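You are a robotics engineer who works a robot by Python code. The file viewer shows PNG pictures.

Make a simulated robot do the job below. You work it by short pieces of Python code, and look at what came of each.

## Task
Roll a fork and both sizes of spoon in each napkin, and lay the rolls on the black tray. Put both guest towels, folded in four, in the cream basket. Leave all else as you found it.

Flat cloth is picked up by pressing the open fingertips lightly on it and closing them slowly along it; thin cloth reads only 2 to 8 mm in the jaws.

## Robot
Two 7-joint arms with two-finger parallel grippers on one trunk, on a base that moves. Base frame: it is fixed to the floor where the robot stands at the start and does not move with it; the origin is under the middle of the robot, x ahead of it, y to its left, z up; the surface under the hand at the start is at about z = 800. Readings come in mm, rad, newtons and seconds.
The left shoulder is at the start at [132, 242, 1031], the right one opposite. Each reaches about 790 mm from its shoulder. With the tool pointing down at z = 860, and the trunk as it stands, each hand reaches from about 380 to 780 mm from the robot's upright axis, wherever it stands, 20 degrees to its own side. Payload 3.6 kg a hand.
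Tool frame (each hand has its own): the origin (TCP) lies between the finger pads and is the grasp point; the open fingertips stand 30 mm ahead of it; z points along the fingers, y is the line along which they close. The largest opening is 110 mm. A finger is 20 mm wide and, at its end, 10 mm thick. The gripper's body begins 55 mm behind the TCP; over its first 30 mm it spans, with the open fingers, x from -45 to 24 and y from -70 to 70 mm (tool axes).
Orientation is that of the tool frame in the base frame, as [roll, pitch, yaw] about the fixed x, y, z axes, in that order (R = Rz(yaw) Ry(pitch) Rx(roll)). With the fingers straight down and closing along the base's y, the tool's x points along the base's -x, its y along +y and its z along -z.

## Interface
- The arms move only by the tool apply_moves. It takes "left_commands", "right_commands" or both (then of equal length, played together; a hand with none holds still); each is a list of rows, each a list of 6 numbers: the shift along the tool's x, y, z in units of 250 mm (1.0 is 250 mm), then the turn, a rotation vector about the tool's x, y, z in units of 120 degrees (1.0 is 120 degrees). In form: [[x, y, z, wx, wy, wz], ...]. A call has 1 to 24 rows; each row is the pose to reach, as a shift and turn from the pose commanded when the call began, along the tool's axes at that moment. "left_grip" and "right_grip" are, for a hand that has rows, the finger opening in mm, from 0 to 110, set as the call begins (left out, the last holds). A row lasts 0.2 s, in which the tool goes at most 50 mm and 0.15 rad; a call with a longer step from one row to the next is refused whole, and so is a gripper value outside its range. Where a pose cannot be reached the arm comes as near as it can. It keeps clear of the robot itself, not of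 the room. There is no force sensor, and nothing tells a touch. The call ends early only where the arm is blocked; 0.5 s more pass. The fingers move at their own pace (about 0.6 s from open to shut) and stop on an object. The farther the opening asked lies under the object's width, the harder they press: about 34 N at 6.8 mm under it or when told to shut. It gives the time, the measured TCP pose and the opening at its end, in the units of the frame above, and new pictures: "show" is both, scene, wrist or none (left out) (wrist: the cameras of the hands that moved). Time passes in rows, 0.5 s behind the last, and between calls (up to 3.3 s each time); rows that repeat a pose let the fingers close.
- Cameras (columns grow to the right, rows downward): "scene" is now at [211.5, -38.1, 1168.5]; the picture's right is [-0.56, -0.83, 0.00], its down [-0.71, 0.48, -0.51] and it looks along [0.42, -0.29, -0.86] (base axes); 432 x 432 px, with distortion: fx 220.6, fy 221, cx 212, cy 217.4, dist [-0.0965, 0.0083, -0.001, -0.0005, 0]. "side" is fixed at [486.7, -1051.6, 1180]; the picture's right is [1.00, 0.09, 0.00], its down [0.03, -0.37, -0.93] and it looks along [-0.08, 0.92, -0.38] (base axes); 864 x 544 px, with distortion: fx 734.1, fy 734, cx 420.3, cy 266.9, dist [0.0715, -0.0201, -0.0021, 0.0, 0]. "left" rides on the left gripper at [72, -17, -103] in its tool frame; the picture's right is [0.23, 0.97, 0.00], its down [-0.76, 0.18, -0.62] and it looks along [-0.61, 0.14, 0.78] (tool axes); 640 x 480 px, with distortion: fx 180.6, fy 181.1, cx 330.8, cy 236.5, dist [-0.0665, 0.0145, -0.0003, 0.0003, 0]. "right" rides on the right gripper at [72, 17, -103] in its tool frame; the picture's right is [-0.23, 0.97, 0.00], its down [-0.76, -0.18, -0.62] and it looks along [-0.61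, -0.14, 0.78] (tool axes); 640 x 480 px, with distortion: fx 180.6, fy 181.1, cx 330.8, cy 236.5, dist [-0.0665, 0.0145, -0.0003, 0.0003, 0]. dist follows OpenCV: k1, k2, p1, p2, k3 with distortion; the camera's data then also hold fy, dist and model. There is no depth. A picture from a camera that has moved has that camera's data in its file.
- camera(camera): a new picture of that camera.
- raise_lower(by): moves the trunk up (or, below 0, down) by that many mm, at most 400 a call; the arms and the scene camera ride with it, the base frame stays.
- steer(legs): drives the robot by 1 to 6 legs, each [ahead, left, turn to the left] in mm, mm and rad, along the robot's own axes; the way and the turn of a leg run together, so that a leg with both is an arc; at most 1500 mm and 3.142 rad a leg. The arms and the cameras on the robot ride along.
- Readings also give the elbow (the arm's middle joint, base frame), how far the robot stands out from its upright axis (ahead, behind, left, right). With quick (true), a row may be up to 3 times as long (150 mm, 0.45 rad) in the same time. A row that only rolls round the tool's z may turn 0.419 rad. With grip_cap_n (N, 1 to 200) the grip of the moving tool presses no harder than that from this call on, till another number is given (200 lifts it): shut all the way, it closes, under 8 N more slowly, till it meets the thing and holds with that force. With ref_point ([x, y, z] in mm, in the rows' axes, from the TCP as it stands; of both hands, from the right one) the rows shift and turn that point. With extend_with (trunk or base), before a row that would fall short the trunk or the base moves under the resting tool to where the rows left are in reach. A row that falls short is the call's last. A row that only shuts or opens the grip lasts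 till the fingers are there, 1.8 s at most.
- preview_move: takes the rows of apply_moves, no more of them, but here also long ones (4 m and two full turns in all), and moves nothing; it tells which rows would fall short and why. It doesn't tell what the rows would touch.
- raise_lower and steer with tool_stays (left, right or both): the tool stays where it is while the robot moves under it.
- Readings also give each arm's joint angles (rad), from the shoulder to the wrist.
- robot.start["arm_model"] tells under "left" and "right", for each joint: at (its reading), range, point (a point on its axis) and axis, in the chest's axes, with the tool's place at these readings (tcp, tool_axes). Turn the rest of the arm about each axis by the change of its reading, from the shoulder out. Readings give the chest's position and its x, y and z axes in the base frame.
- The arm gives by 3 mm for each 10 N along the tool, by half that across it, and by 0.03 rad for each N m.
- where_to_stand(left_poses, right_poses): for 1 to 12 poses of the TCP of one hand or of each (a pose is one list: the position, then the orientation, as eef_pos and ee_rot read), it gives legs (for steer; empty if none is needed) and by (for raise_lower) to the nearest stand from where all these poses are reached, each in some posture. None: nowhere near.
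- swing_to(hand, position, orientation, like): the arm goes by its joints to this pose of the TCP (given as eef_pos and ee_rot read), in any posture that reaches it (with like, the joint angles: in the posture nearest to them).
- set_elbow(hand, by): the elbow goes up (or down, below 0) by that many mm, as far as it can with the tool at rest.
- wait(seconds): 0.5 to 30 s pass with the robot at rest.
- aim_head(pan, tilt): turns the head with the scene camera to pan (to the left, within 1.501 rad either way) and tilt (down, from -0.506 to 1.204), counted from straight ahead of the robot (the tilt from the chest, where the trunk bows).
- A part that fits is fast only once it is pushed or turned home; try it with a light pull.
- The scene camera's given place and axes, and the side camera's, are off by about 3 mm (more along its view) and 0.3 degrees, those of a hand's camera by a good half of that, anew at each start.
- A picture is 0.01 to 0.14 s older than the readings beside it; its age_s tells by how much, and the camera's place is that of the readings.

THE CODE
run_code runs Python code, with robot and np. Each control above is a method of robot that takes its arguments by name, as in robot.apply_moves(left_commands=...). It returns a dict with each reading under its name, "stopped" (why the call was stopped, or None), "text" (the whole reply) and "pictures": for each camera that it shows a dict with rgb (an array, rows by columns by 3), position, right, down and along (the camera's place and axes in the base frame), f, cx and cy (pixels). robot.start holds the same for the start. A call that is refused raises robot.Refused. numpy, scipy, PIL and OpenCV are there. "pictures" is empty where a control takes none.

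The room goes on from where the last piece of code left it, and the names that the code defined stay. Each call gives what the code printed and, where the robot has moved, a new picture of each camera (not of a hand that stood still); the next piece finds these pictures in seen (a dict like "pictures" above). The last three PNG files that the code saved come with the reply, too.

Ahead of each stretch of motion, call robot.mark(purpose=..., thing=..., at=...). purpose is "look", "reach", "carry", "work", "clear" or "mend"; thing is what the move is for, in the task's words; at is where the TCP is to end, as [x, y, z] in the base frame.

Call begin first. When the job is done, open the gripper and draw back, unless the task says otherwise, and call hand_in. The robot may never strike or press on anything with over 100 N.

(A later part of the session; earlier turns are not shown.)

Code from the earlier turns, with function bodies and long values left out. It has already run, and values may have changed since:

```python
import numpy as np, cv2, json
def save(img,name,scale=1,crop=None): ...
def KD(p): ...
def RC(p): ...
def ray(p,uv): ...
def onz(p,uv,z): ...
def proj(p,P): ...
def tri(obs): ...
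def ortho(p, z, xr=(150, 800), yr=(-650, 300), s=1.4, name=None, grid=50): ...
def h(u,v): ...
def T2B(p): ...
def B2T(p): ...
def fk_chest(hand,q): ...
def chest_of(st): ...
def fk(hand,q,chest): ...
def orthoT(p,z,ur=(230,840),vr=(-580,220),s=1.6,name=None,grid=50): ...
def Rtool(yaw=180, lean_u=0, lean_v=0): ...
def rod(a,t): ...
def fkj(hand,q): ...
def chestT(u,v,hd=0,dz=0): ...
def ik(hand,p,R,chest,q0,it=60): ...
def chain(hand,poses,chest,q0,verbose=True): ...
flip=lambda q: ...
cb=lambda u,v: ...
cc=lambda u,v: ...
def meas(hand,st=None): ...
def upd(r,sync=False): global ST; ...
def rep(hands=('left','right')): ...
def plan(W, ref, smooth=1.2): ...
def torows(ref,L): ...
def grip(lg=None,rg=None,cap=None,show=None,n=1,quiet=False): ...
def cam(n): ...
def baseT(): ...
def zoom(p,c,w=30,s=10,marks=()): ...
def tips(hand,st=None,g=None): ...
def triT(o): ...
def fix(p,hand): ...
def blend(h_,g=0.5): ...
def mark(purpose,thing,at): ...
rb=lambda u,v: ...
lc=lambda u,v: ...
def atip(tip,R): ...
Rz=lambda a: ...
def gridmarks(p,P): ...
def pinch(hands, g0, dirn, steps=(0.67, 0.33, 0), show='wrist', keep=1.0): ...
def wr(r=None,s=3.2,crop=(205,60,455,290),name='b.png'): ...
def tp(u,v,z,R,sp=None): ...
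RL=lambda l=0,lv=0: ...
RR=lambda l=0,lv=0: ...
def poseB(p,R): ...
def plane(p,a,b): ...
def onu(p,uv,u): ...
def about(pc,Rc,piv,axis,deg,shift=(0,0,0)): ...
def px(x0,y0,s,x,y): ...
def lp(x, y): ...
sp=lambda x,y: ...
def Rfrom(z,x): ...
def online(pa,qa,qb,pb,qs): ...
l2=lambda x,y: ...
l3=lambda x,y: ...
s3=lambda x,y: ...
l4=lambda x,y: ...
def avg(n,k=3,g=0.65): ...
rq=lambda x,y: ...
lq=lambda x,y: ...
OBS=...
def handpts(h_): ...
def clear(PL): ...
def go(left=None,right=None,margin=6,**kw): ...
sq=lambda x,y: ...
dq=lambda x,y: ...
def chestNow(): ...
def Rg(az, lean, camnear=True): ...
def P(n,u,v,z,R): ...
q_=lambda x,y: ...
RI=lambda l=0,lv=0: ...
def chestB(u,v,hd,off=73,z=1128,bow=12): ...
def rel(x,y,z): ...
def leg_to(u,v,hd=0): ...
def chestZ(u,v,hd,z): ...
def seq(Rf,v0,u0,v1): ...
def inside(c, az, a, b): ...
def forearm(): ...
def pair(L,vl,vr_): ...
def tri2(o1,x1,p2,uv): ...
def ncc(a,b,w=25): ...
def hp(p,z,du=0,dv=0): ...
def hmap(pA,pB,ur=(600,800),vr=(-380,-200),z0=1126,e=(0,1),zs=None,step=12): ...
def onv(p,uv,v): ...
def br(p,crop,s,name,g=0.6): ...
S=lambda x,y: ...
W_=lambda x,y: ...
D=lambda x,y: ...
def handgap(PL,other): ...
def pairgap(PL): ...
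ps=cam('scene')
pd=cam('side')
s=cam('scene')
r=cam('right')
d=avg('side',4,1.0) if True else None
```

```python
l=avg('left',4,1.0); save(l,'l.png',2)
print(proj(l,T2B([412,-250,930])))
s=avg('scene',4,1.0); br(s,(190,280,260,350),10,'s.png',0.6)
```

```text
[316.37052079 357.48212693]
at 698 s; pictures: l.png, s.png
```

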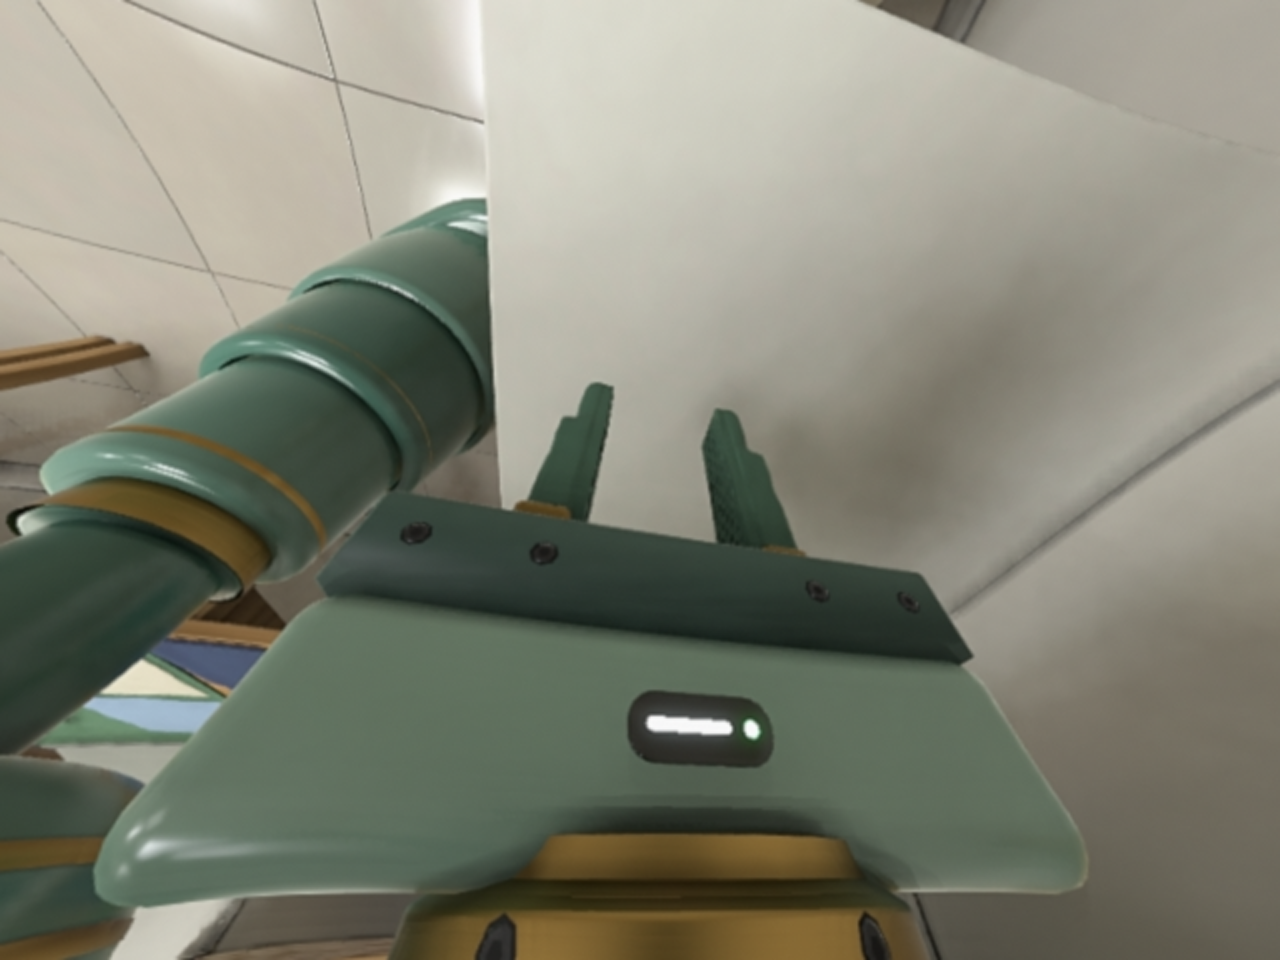

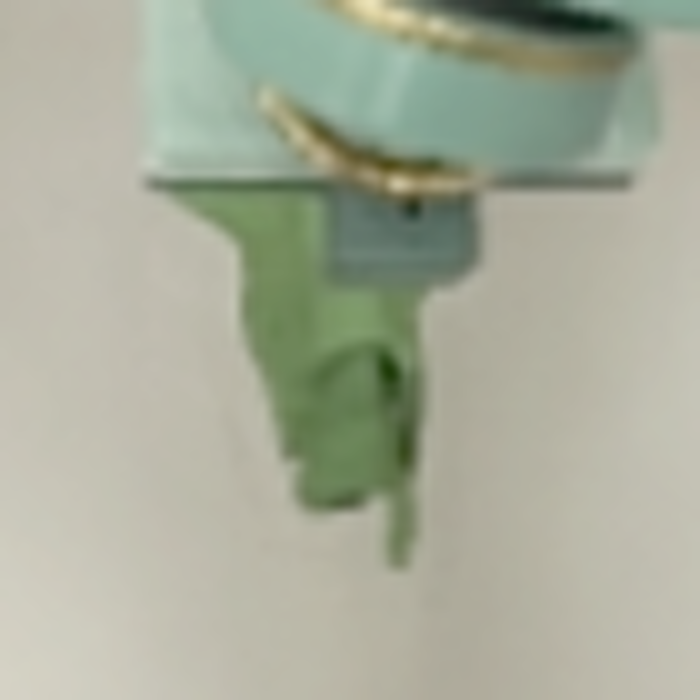

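```python
mark('carry','green guest towel',(674,-368,1175))
r=upd(robot.steer(legs=[leg_to(68,-205,0)]),sync=True);print(baseT());rep()
Rc=Rtool(0,19,0)
Rw=[tp(446,-290,1060,Rc,34),tp(446,-400,1230,Rc,40),tp(490,-510,1335,Rc,40),tp(600,-585,1335,Rc,36),tp(683,-592,1300,Rtool(0,19,-4),28),tp(683,-585,1262,Rtool(0,19,-10),16)]
PL=go(right=Rw,dry=True)
```

```text
(np.float64(69.45803008104686), np.float64(-198.56969068128294), np.float64(-0.23794418741289036))
left T [443.2  31.6 933. ] d [0. 0. 0.] da 0.0 grip 40.4 q [ 1.08  0.82 -1.73  1.77  1.45 -1.34 -0.11] elb [ 304.  244. 1256.]
right T [ 471.7 -246.9 1026.2] d [0. 0. 0.] da 0.0 grip 10.7 q [ 1.33  0.35 -1.84  1.88 -2.75  1.6   1.22] elb [ 389. -523. 1290.]
clearance {'right': (51.4, 'camera', 'basket front', 0)}
23 rows; every row is in reach
at 700 s; pictures: scene, right, left, side
```

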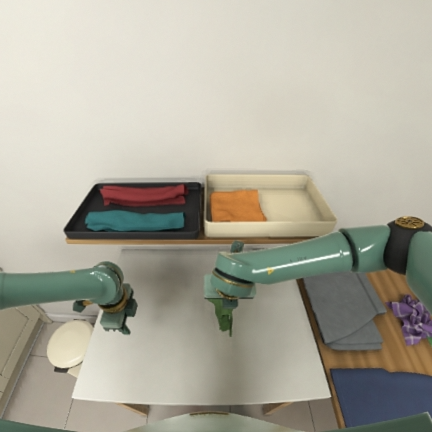

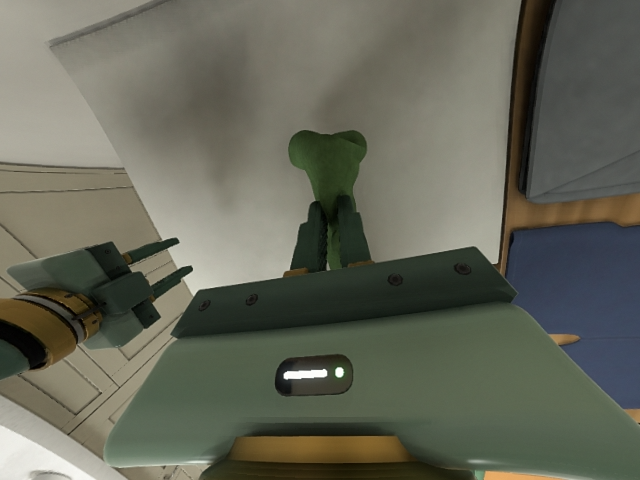

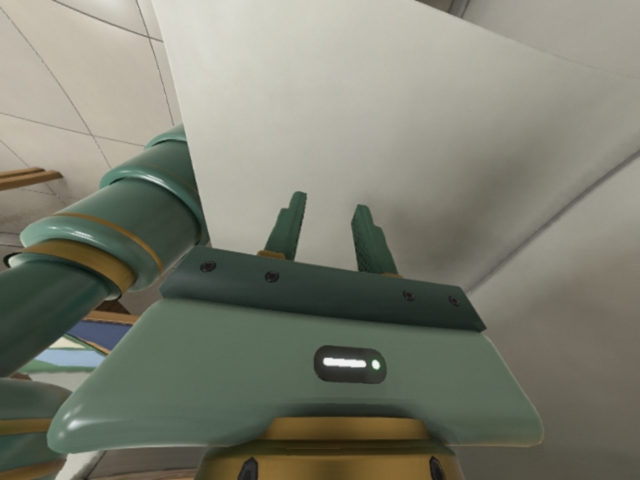

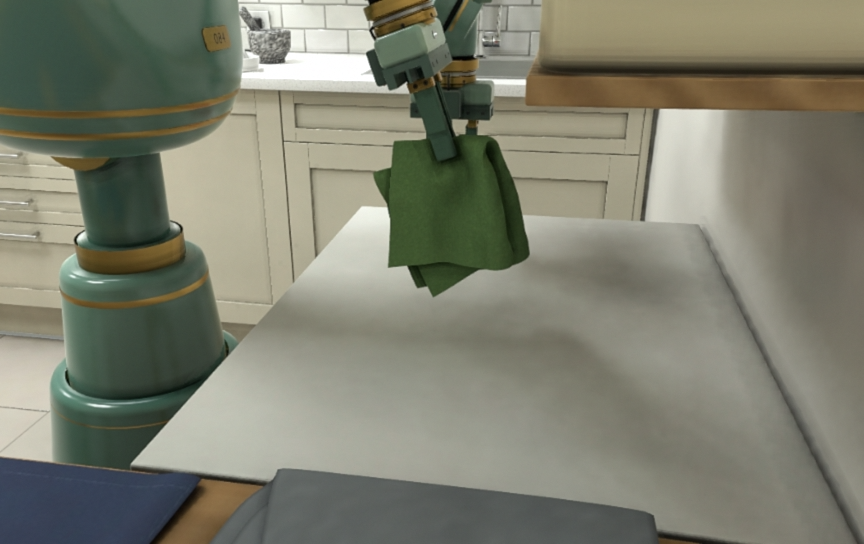

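```python
Rw=[tp(448,-295,1060,Rc,34),tp(448,-430,1230,Rc,40),tp(478,-535,1322,Rc,40),tp(590,-592,1322,Rc,36),tp(683,-592,1292,Rtool(0,19,-4),28),tp(683,-580,1258,Rtool(0,19,-12),16)]
r=go(right=Rw);forearm()
pd=cam('side');save(pd,'a.png',1)
pr=cam('right');save(pr,'b.png',2)
```

```text
right T [ 671.3 -571.7 1287.4] d [-2.   2.4  1.7] da 0.2 grip 9.9 q [ 1.88  0.75 -1.77  1.22 -2.23  1.71 -0.09] elb [ 339. -633. 1438.]
left forearm-shelf 84.2 wrist [ 442.   32. 1123.]
right forearm-shelf 289.0 wrist [ 610. -534. 1463.]
at 707 s; pictures: scene, right, side, a.png, b.png
```

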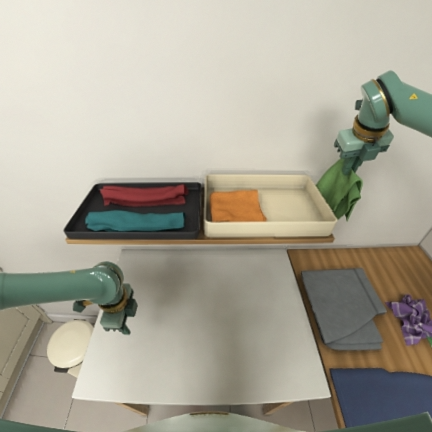

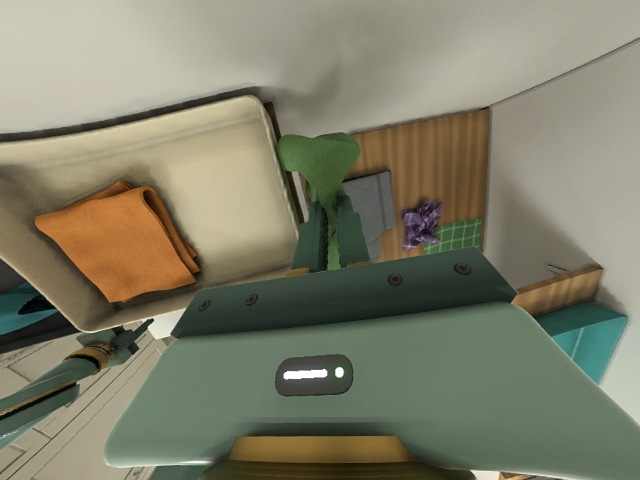

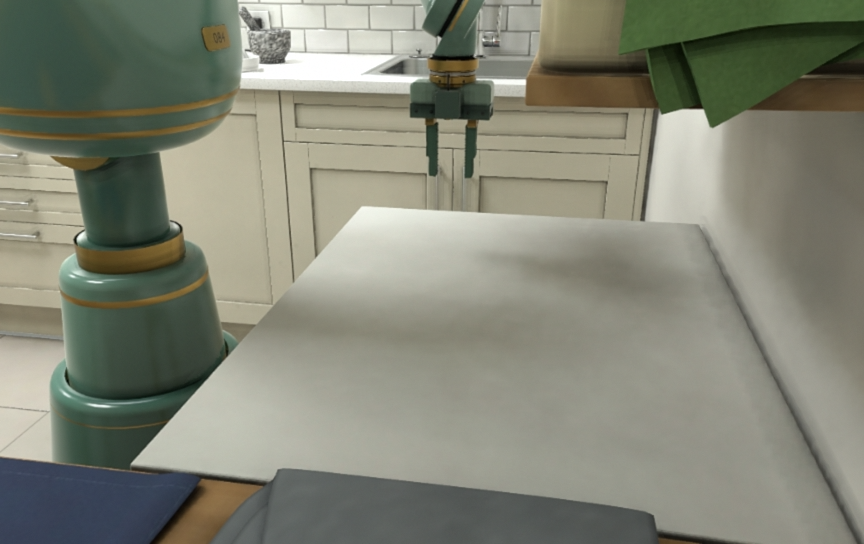

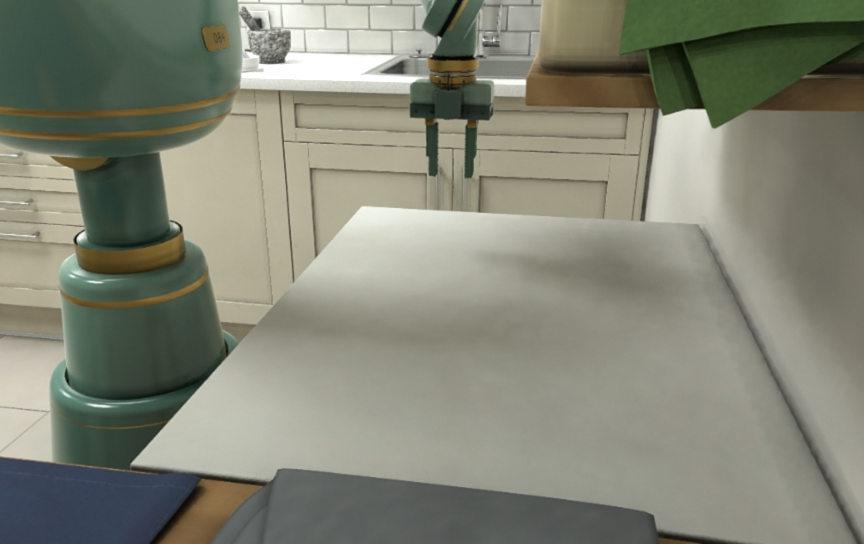

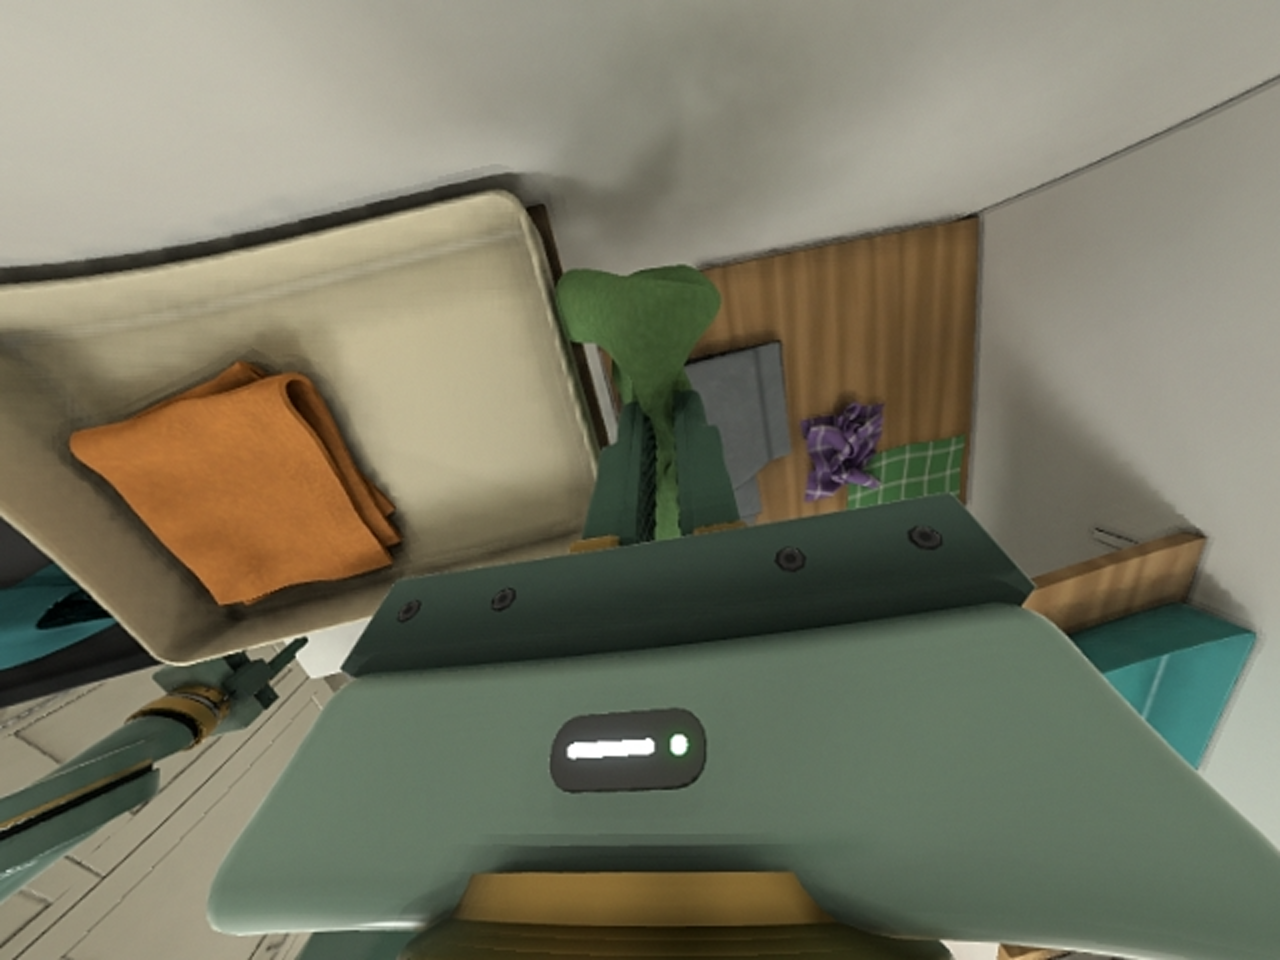

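```python
pd=avg('side',4,1.0);br(pd,(590,0,864,150),4.5,'a.png',0.6)
ps=avg('scene',6,1.0);br(ps,(305,145,380,235),11,'b.png',0.8)
pr=avg('right',3,1.0);br(pr,(260,110,400,280),6,'c.png',0.6)
for uv in [(620,53),(712,127),(662,113),(700,108)]:
    print(uv,[onv(pd,uv,v).round() for v in (-600,-585,-570)])
```

```text
(620, 53) [array([ 619., -600., 1139.]), array([ 620., -585., 1138.]), array([ 621., -570., 1136.])]
(712, 127) [array([ 667., -600., 1104.]), array([ 670., -585., 1101.]), array([ 673., -570., 1098.])]
(662, 113) [array([ 643., -600., 1110.]), array([ 644., -585., 1108.]), array([ 646., -570., 1105.])]
(700, 108) [array([ 660., -600., 1113.]), array([ 663., -585., 1111.]), array([ 665., -570., 1108.])]
at 707 s; pictures: a.png, b.png, c.png
```

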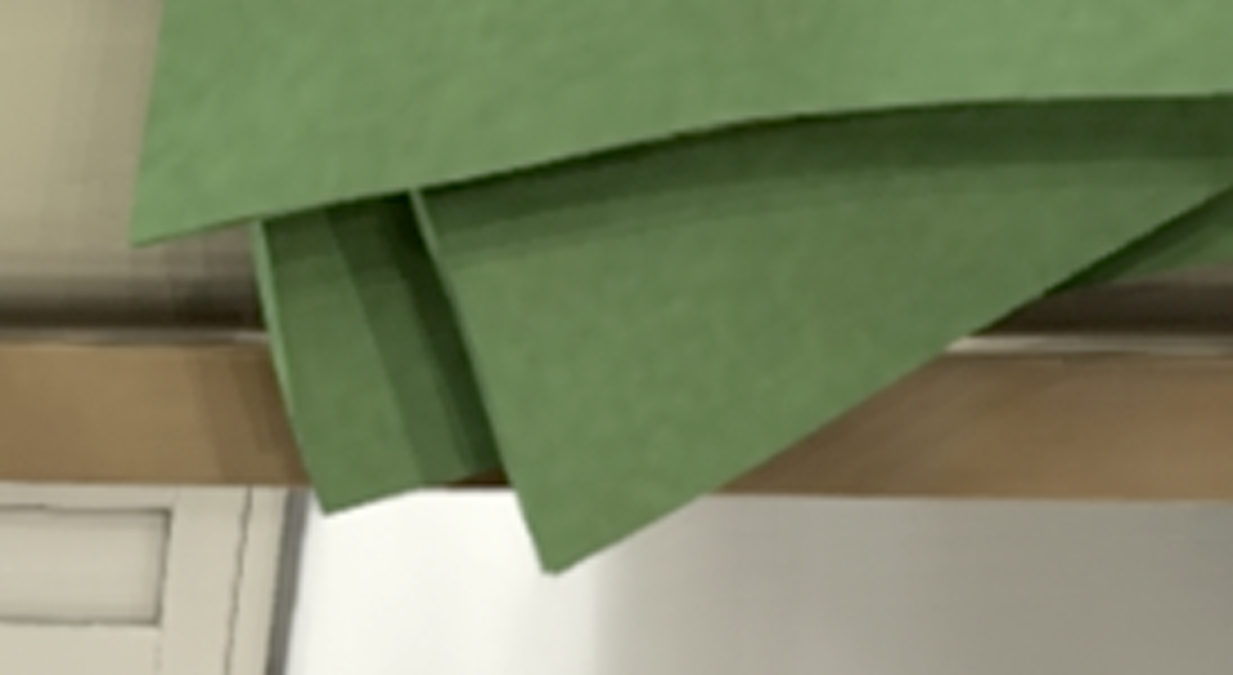

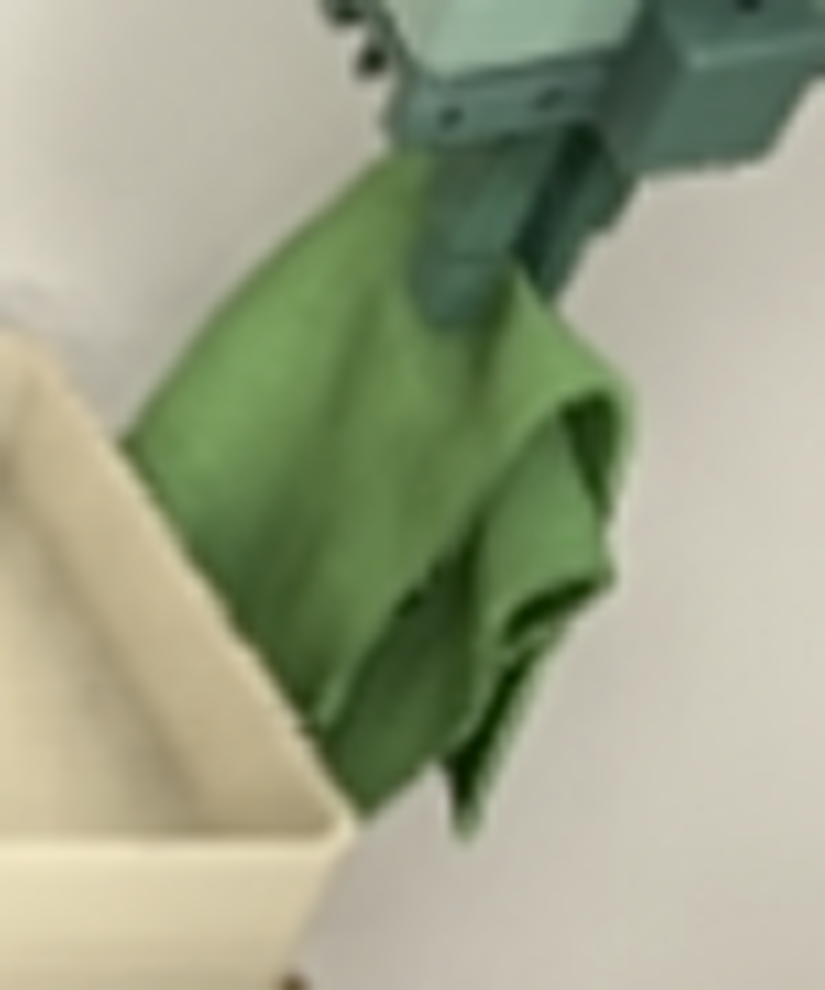

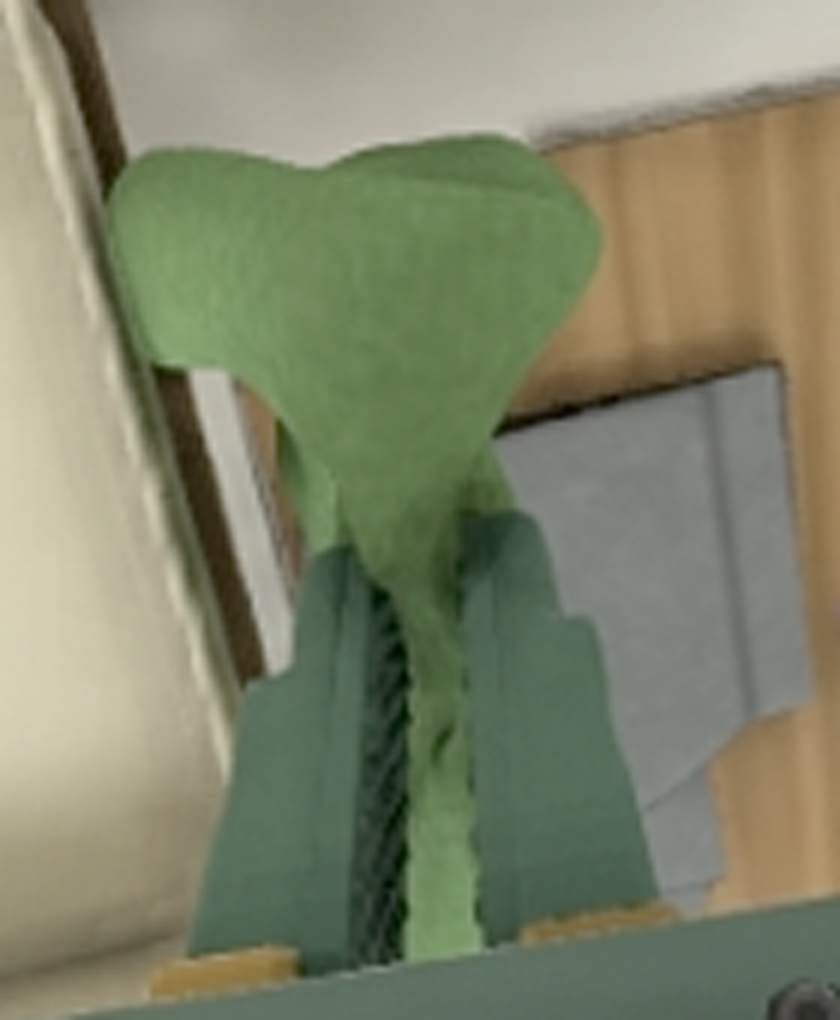

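```python
print(onv(ps,(334.5,210.5),-565).round(),onv(ps,(334.5,210.5),-575).round())
R_=lambda lv,lu=16:Rtool(0,lu,lv)
Rw=[tp(685,-540,1220,R_(-32),14),tp(686,-505,1203,R_(-44),14),tp(686,-465,1192,R_(-45),14),tp(686,-425,1171,R_(-44),12)]
PL=go(right=Rw+[tp(686,-390,1156,R_(-40),10)],dry=True)
def lowbody(p,R):
    nm,Q,rad=handpts('right');X=p+Q@R.T;k=X[:,2].argmin();return nm[k],X[k].round()
print(lowbody(*PL['right'][-1]))
r=go(right=Rw)
ps=avg('scene',3,1.0);br(ps,(200,140,360,250),6,'a.png',0.8)
pr=avg('right',2,1.0);br(pr,(160,40,520,320),3,'b.png',0.7)
```

```text
[ 663. -565. 1142.] [ 676. -575. 1131.]
clearance {'right': (40.4, 'box', 'basket front', 19)}
20 rows; every row is in reach
('body', array([ 643., -287., 1173.]))
right T [ 678.7 -407.1 1192.9] d [ 0.9 -2.2  1.2] da 0.2 grip 9.8 q [ 1.75  0.12 -2.09  1.02 -2.54  1.96  0.15] elb [ 412. -457. 1410.]
at 711 s; pictures: scene, right, side, a.png, b.png
```

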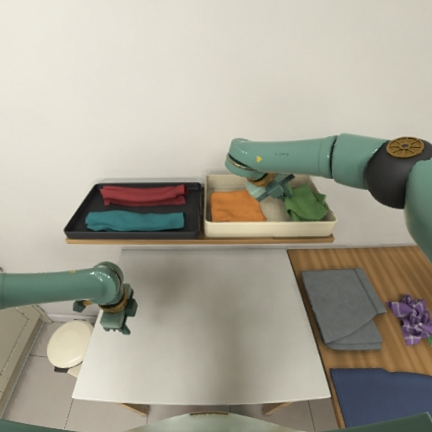

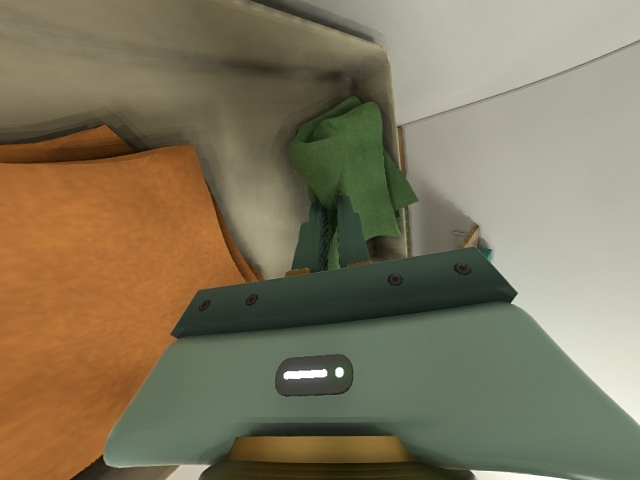

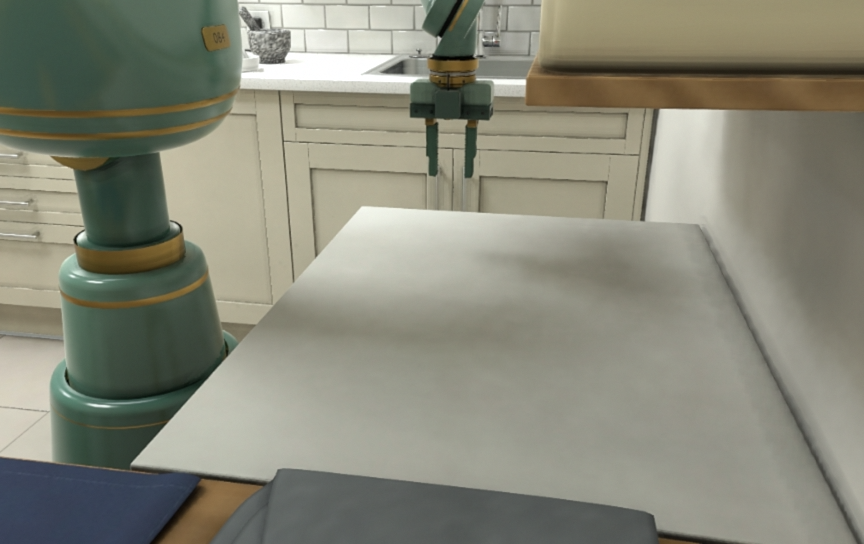

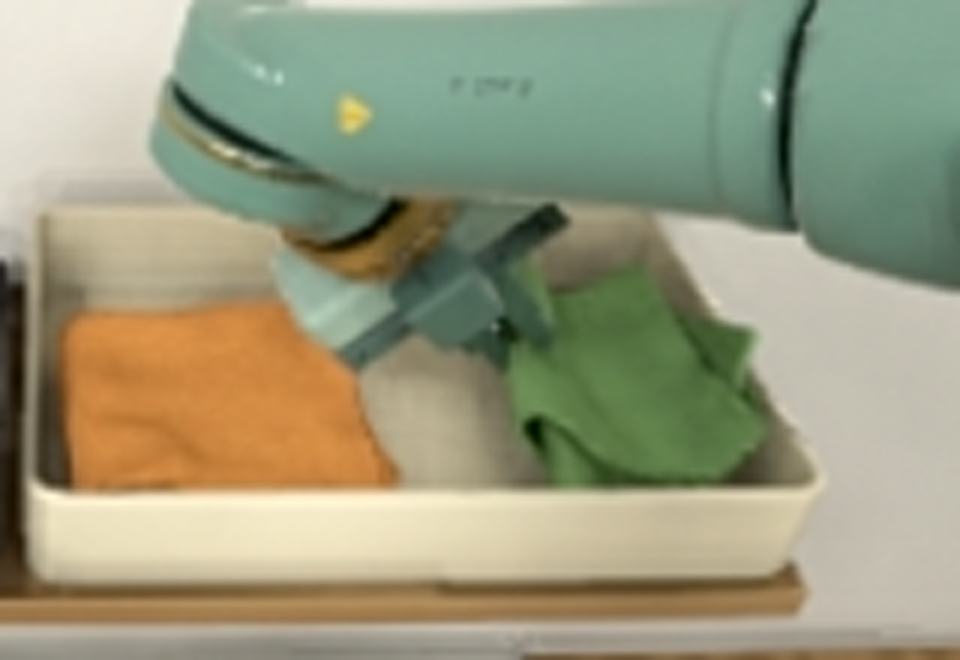

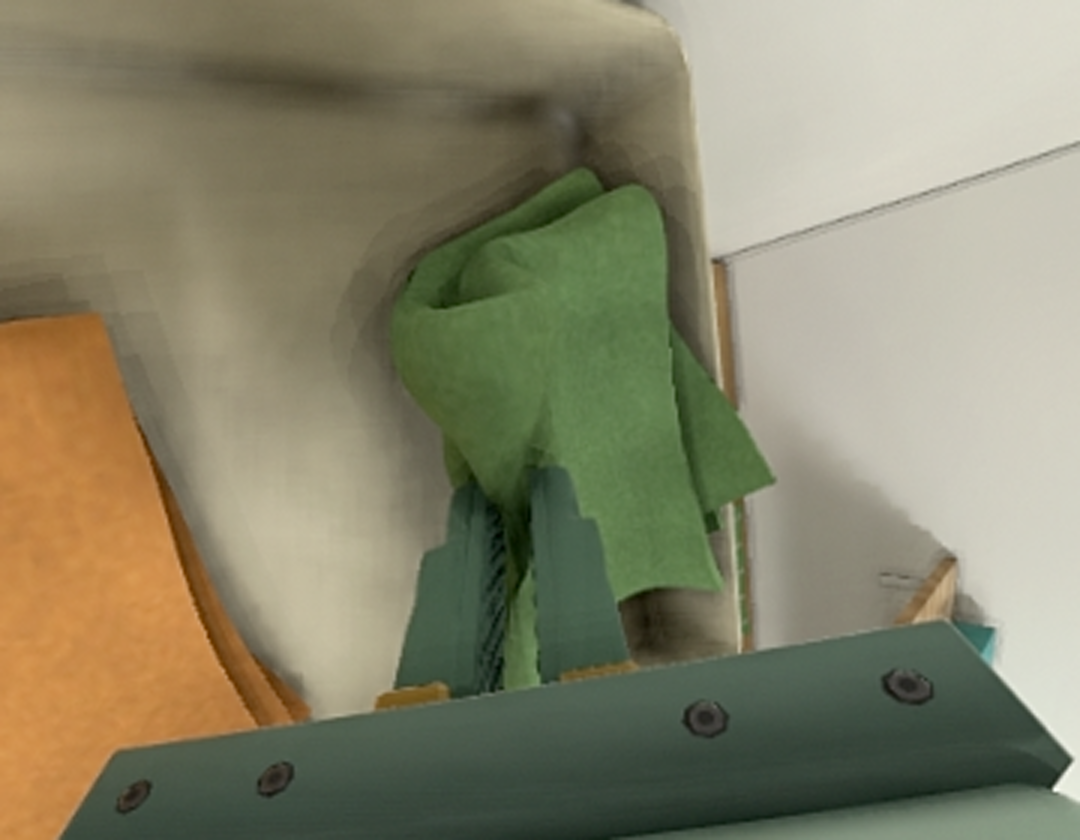

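```python
r=go(right=[tp(688,-400,1162,R_(-43),10),tp(689,-382,1155,R_(-41),8)],contact=True)
ps=avg('scene',3,1.0);br(ps,(200,140,360,250),6,'a.png',0.8)
pr=avg('right',2,1.0);br(pr,(160,40,520,320),3,'b.png',0.7)
```

```text
right T [ 680.2 -364.3 1177.1] d [-0.5 -1.2  0.3] da 0.3 grip 9.8 q [ 1.69  0.02 -2.06  0.89 -2.51  1.94  0.16] elb [ 412. -422. 1394.]
at 713 s; pictures: scene, right, side, a.png, b.png
```

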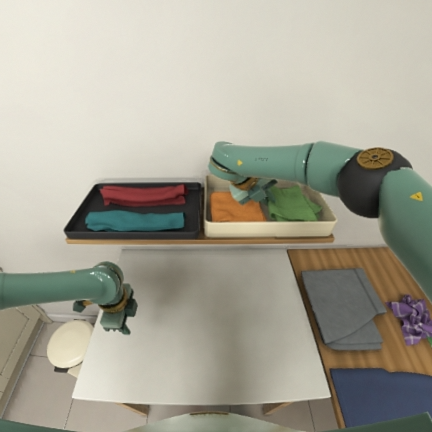

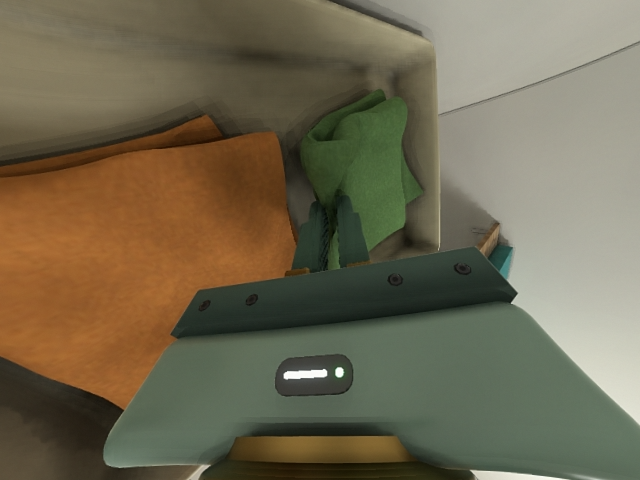

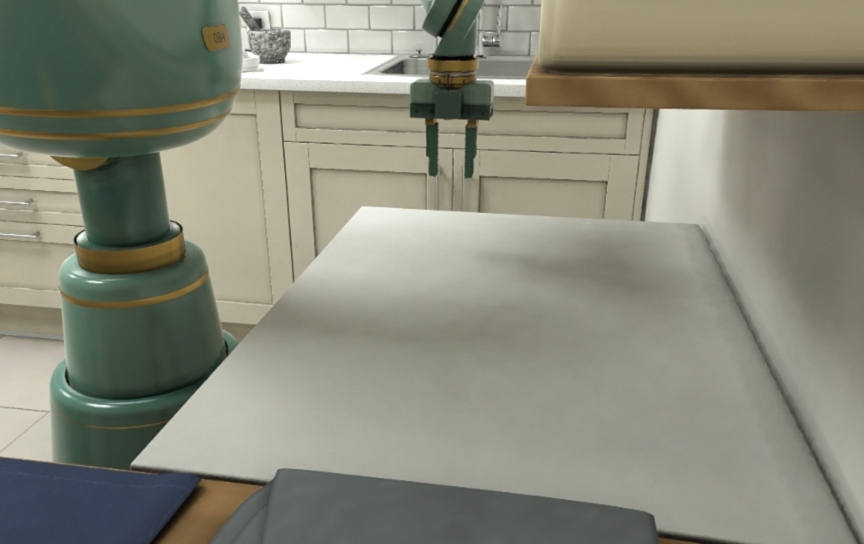

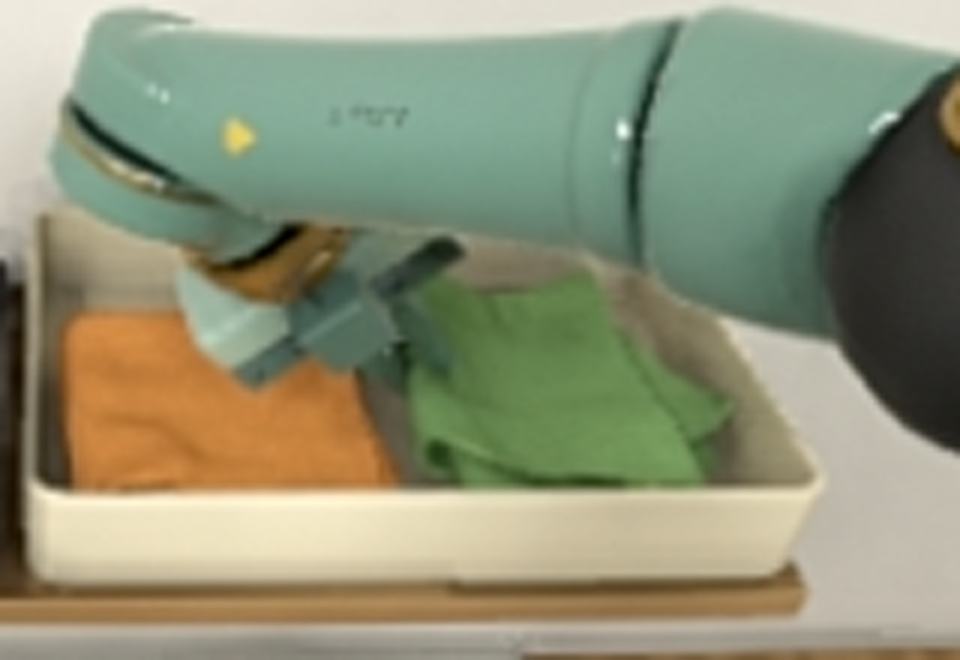

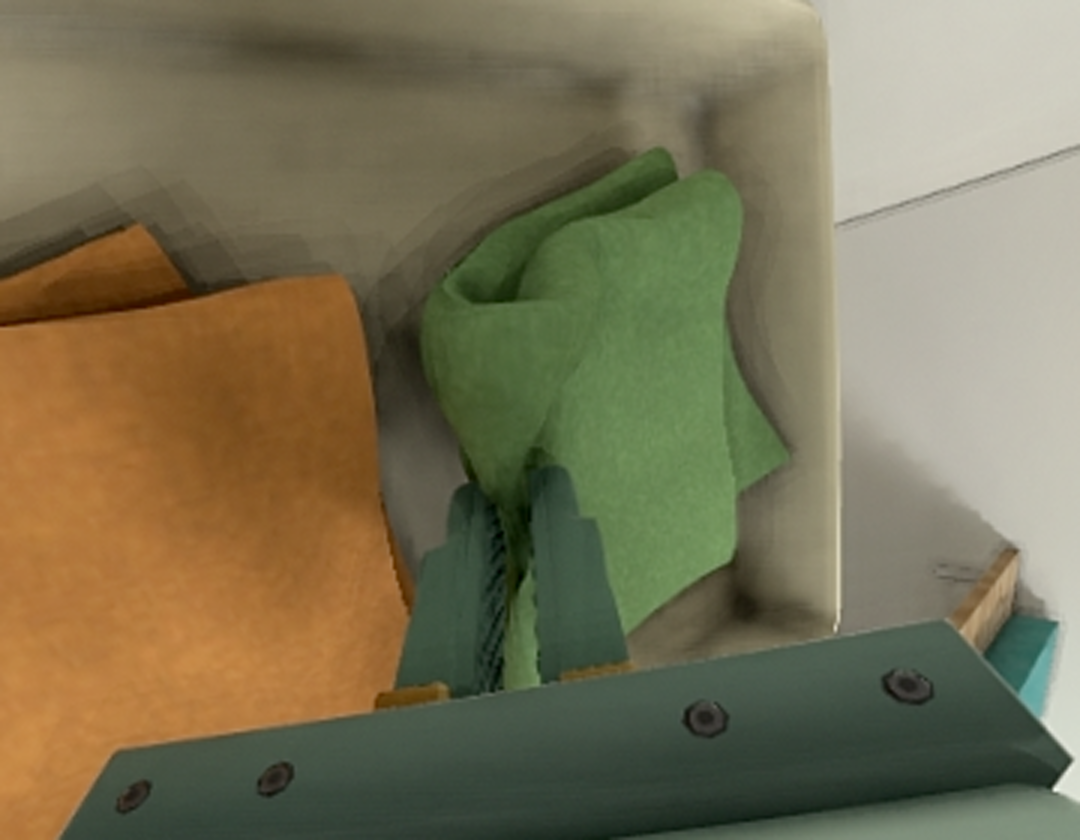

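```python
mark('clear','green guest towel',(640,-430,1265))
Rr=R_(-41);ax=Rr[:,2]
p0=np.array([689,-380,1158.])
r=go(right=[tp(*p0,Rr,2.0)],rg=28,contact=True,smooth=0.3,hold=1,quiet=True)
p1=p0-ax*36+np.array([0,0,2])
r=go(right=[tp(*p1,Rr,12),tp(662,-380,1225,Rtool(0,12,-20),26),tp(645,-430,1235,Rtool(0,8,0),26)])
ps=avg('scene',3,1.0);br(ps,(200,140,360,250),6,'a.png',0.8)
pA=avg('right',4,1.0);br(pA,(160,60,520,340),3,'b.png',0.7)
im=orthoT(pA,1138,(570,820),(-550,-300),3.6,None,grid=20);save(np.clip((im/255.)**0.7*300-25,0,255).astype(np.uint8),'o.png')
```

```text
right T [ 638.9 -432.3 1265.5] d [-2.  -2.3  0.8] da 0.3 grip 28.5 q [ 1.78  0.59 -1.64  1.28 -2.12  1.87  0.1 ] elb [ 369. -595. 1430.]
at 716 s; pictures: scene, right, side, a.png, b.png, o.png
```

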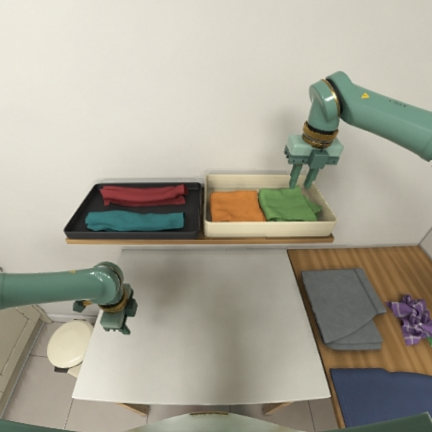

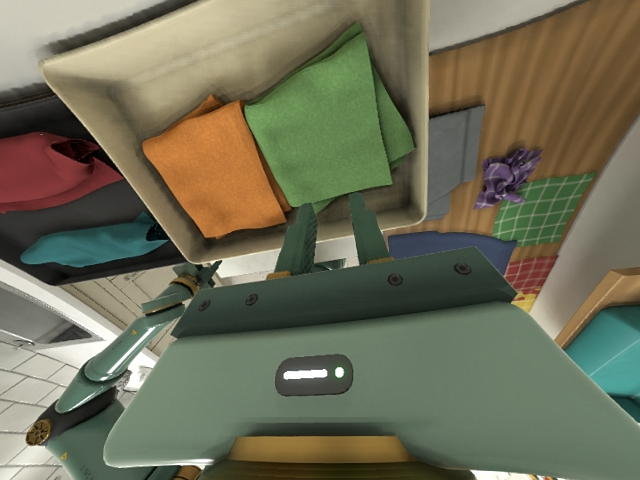

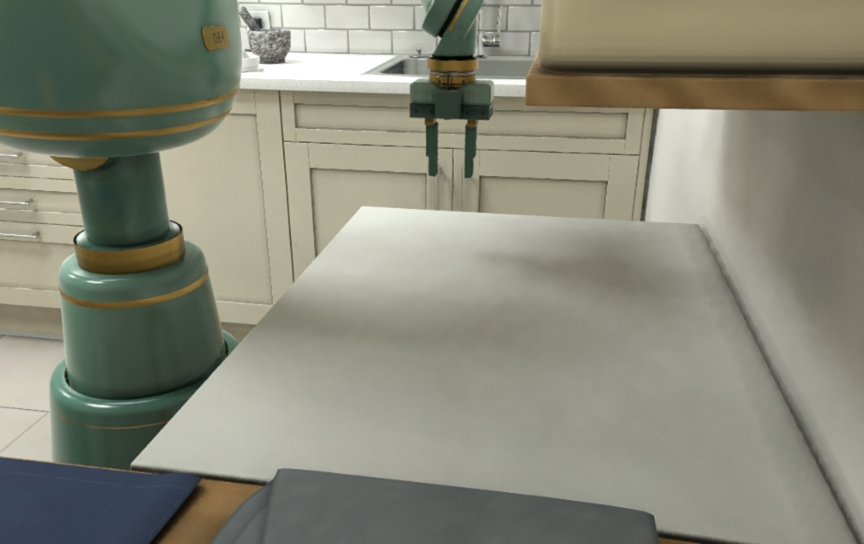

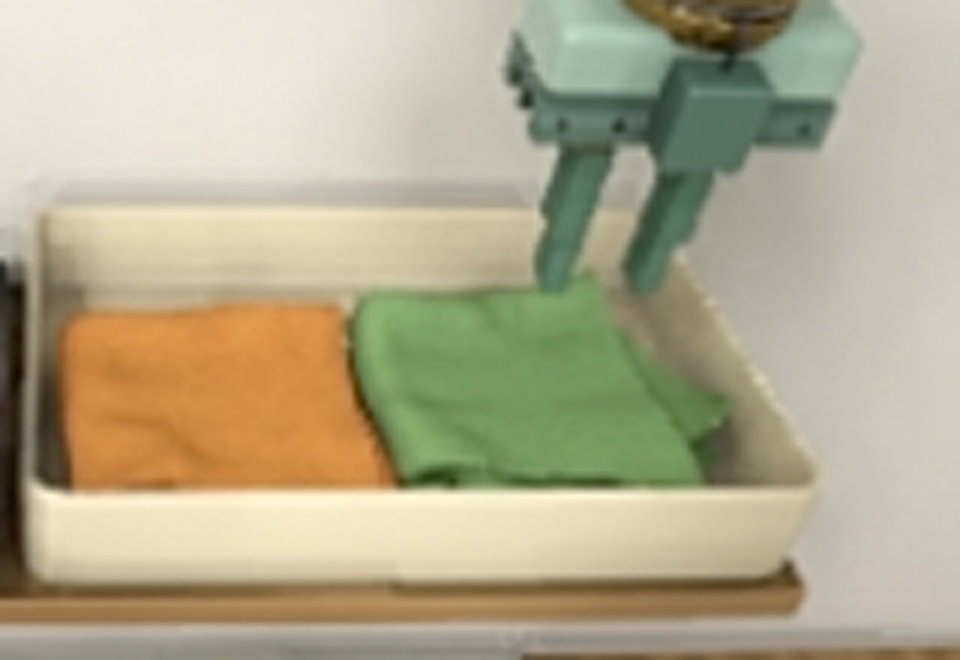

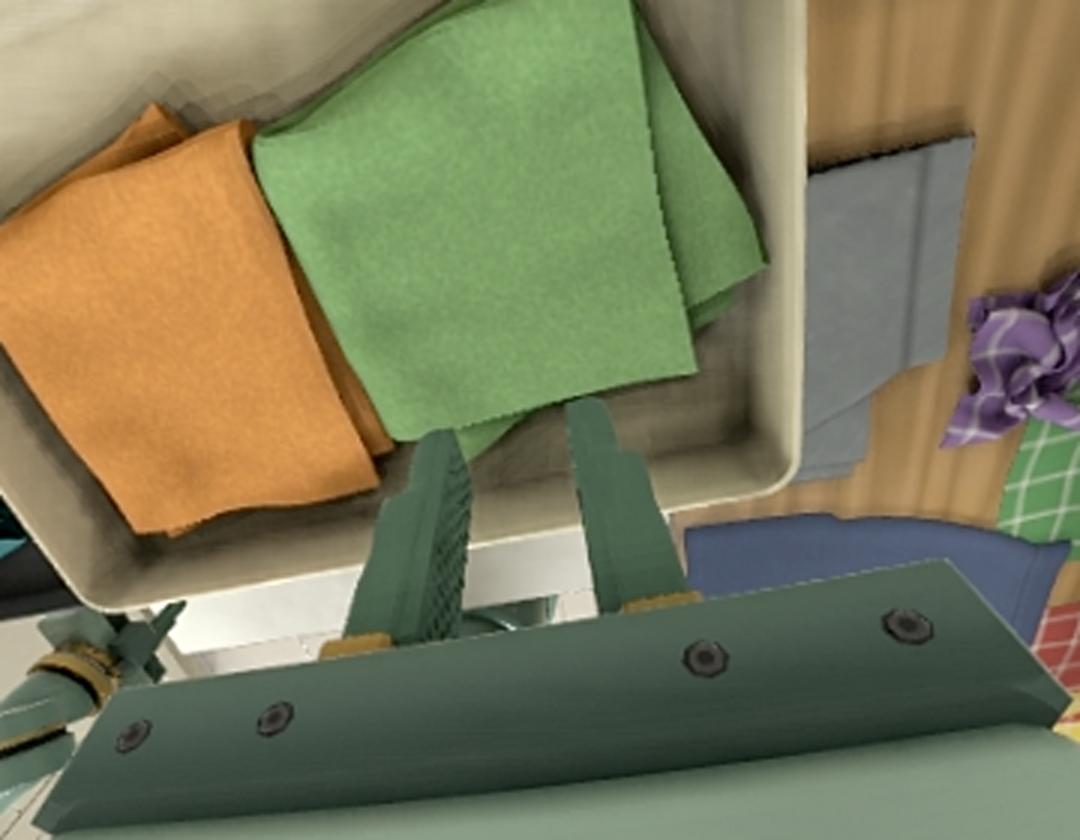

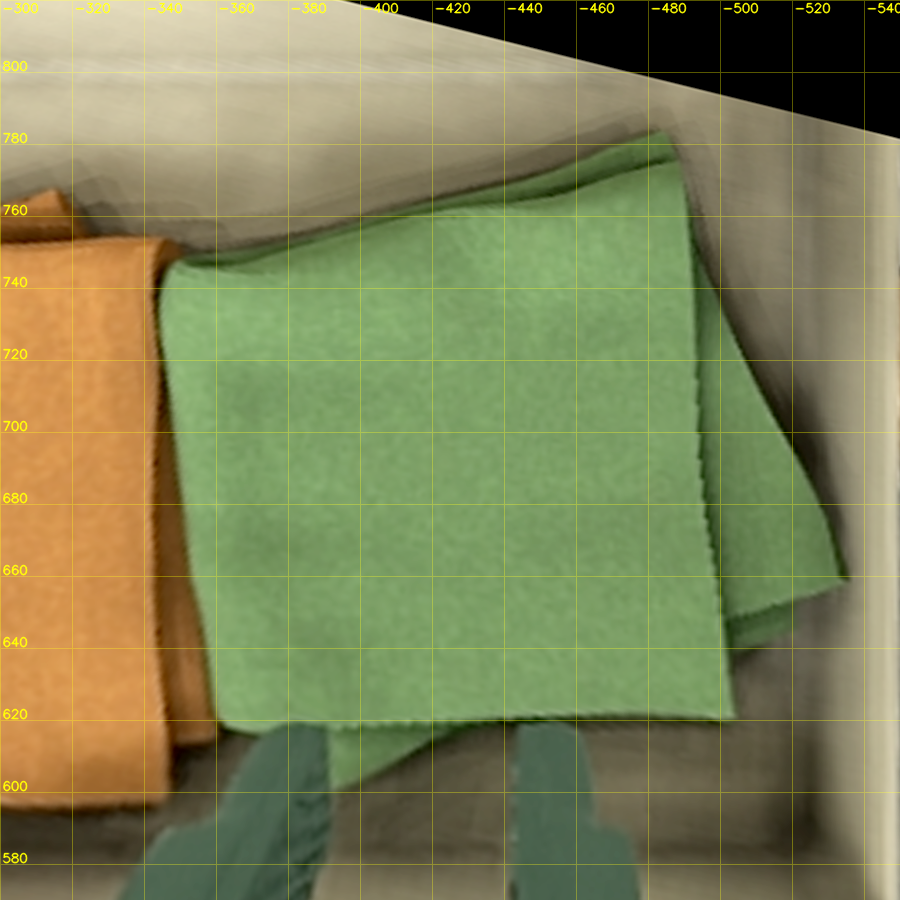

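```python
print('top',triT([(pr,(405,227.3)),(pA,(391.7,184.7))]))
print('inner1',triT([(pr,(160+790/3,40+458/3)),(pA,(160+768/3,60+264/3))]))
print('inner1 s',triT([(ps,(200+733/6,140+403/6)),(pA,(160+768/3,60+264/3))]))
br(pA,(330,110,440,220),9,'a.png',0.6)
br(pr,(370,150,450,260),9,'b.png',0.6)
hmap(pA,pr,(600,800),(-540,-420),e=(1,0),step=12)
```

```text
top (array([ 620.7, -501.6, 1144.6]), [0.4, 0.4])
inner1 (array([ 661. , -528. , 1158.2]), [0.2, 0.2])
inner1 s (array([ 662. , -525.5, 1156.2]), [3.3, 3.3])
score 0.62 offset -0.75
    -430 -440 -450 -460 -470 -480 -490 -500 -510 -520 -530
790    .   -3   -3    .    .    .    .    .    .    .    .
778   40   23   35   13    .    .    .    .    .    .    .
766    .    .    .   26   26    .    .    .    .    .    .
754   30   25   25    .    .    .    .    .    .   52    .
742    .    .    .    .    .    .    .    .    .    .    .
730    .   22   22    .    .    .    .    .    .    .    .
718    .   21   21   22   23   27    .    .   22    .    .
706   21   21   21   21   23    .    .    .   20   19   14
694   21   21   21   21   21   23   26    .   19   20   20
682   21   21   21   21   21   23   25   25    .   23   25
670   22   22   22   22   22   23   25   25    .    .   51
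658    .   22   22   22   23   23   24    .    .   23   51
646    .    .   21   21   21    .   22    .    .    .   51
634    .   21   20    .   18   19    .    .    .    .    .
622   19   18   17   16   16   15   15   15    .    .    .
610    .    .    .    .    .    .    .    .    .    .   51
at 716 s; pictures: a.png, b.png
```

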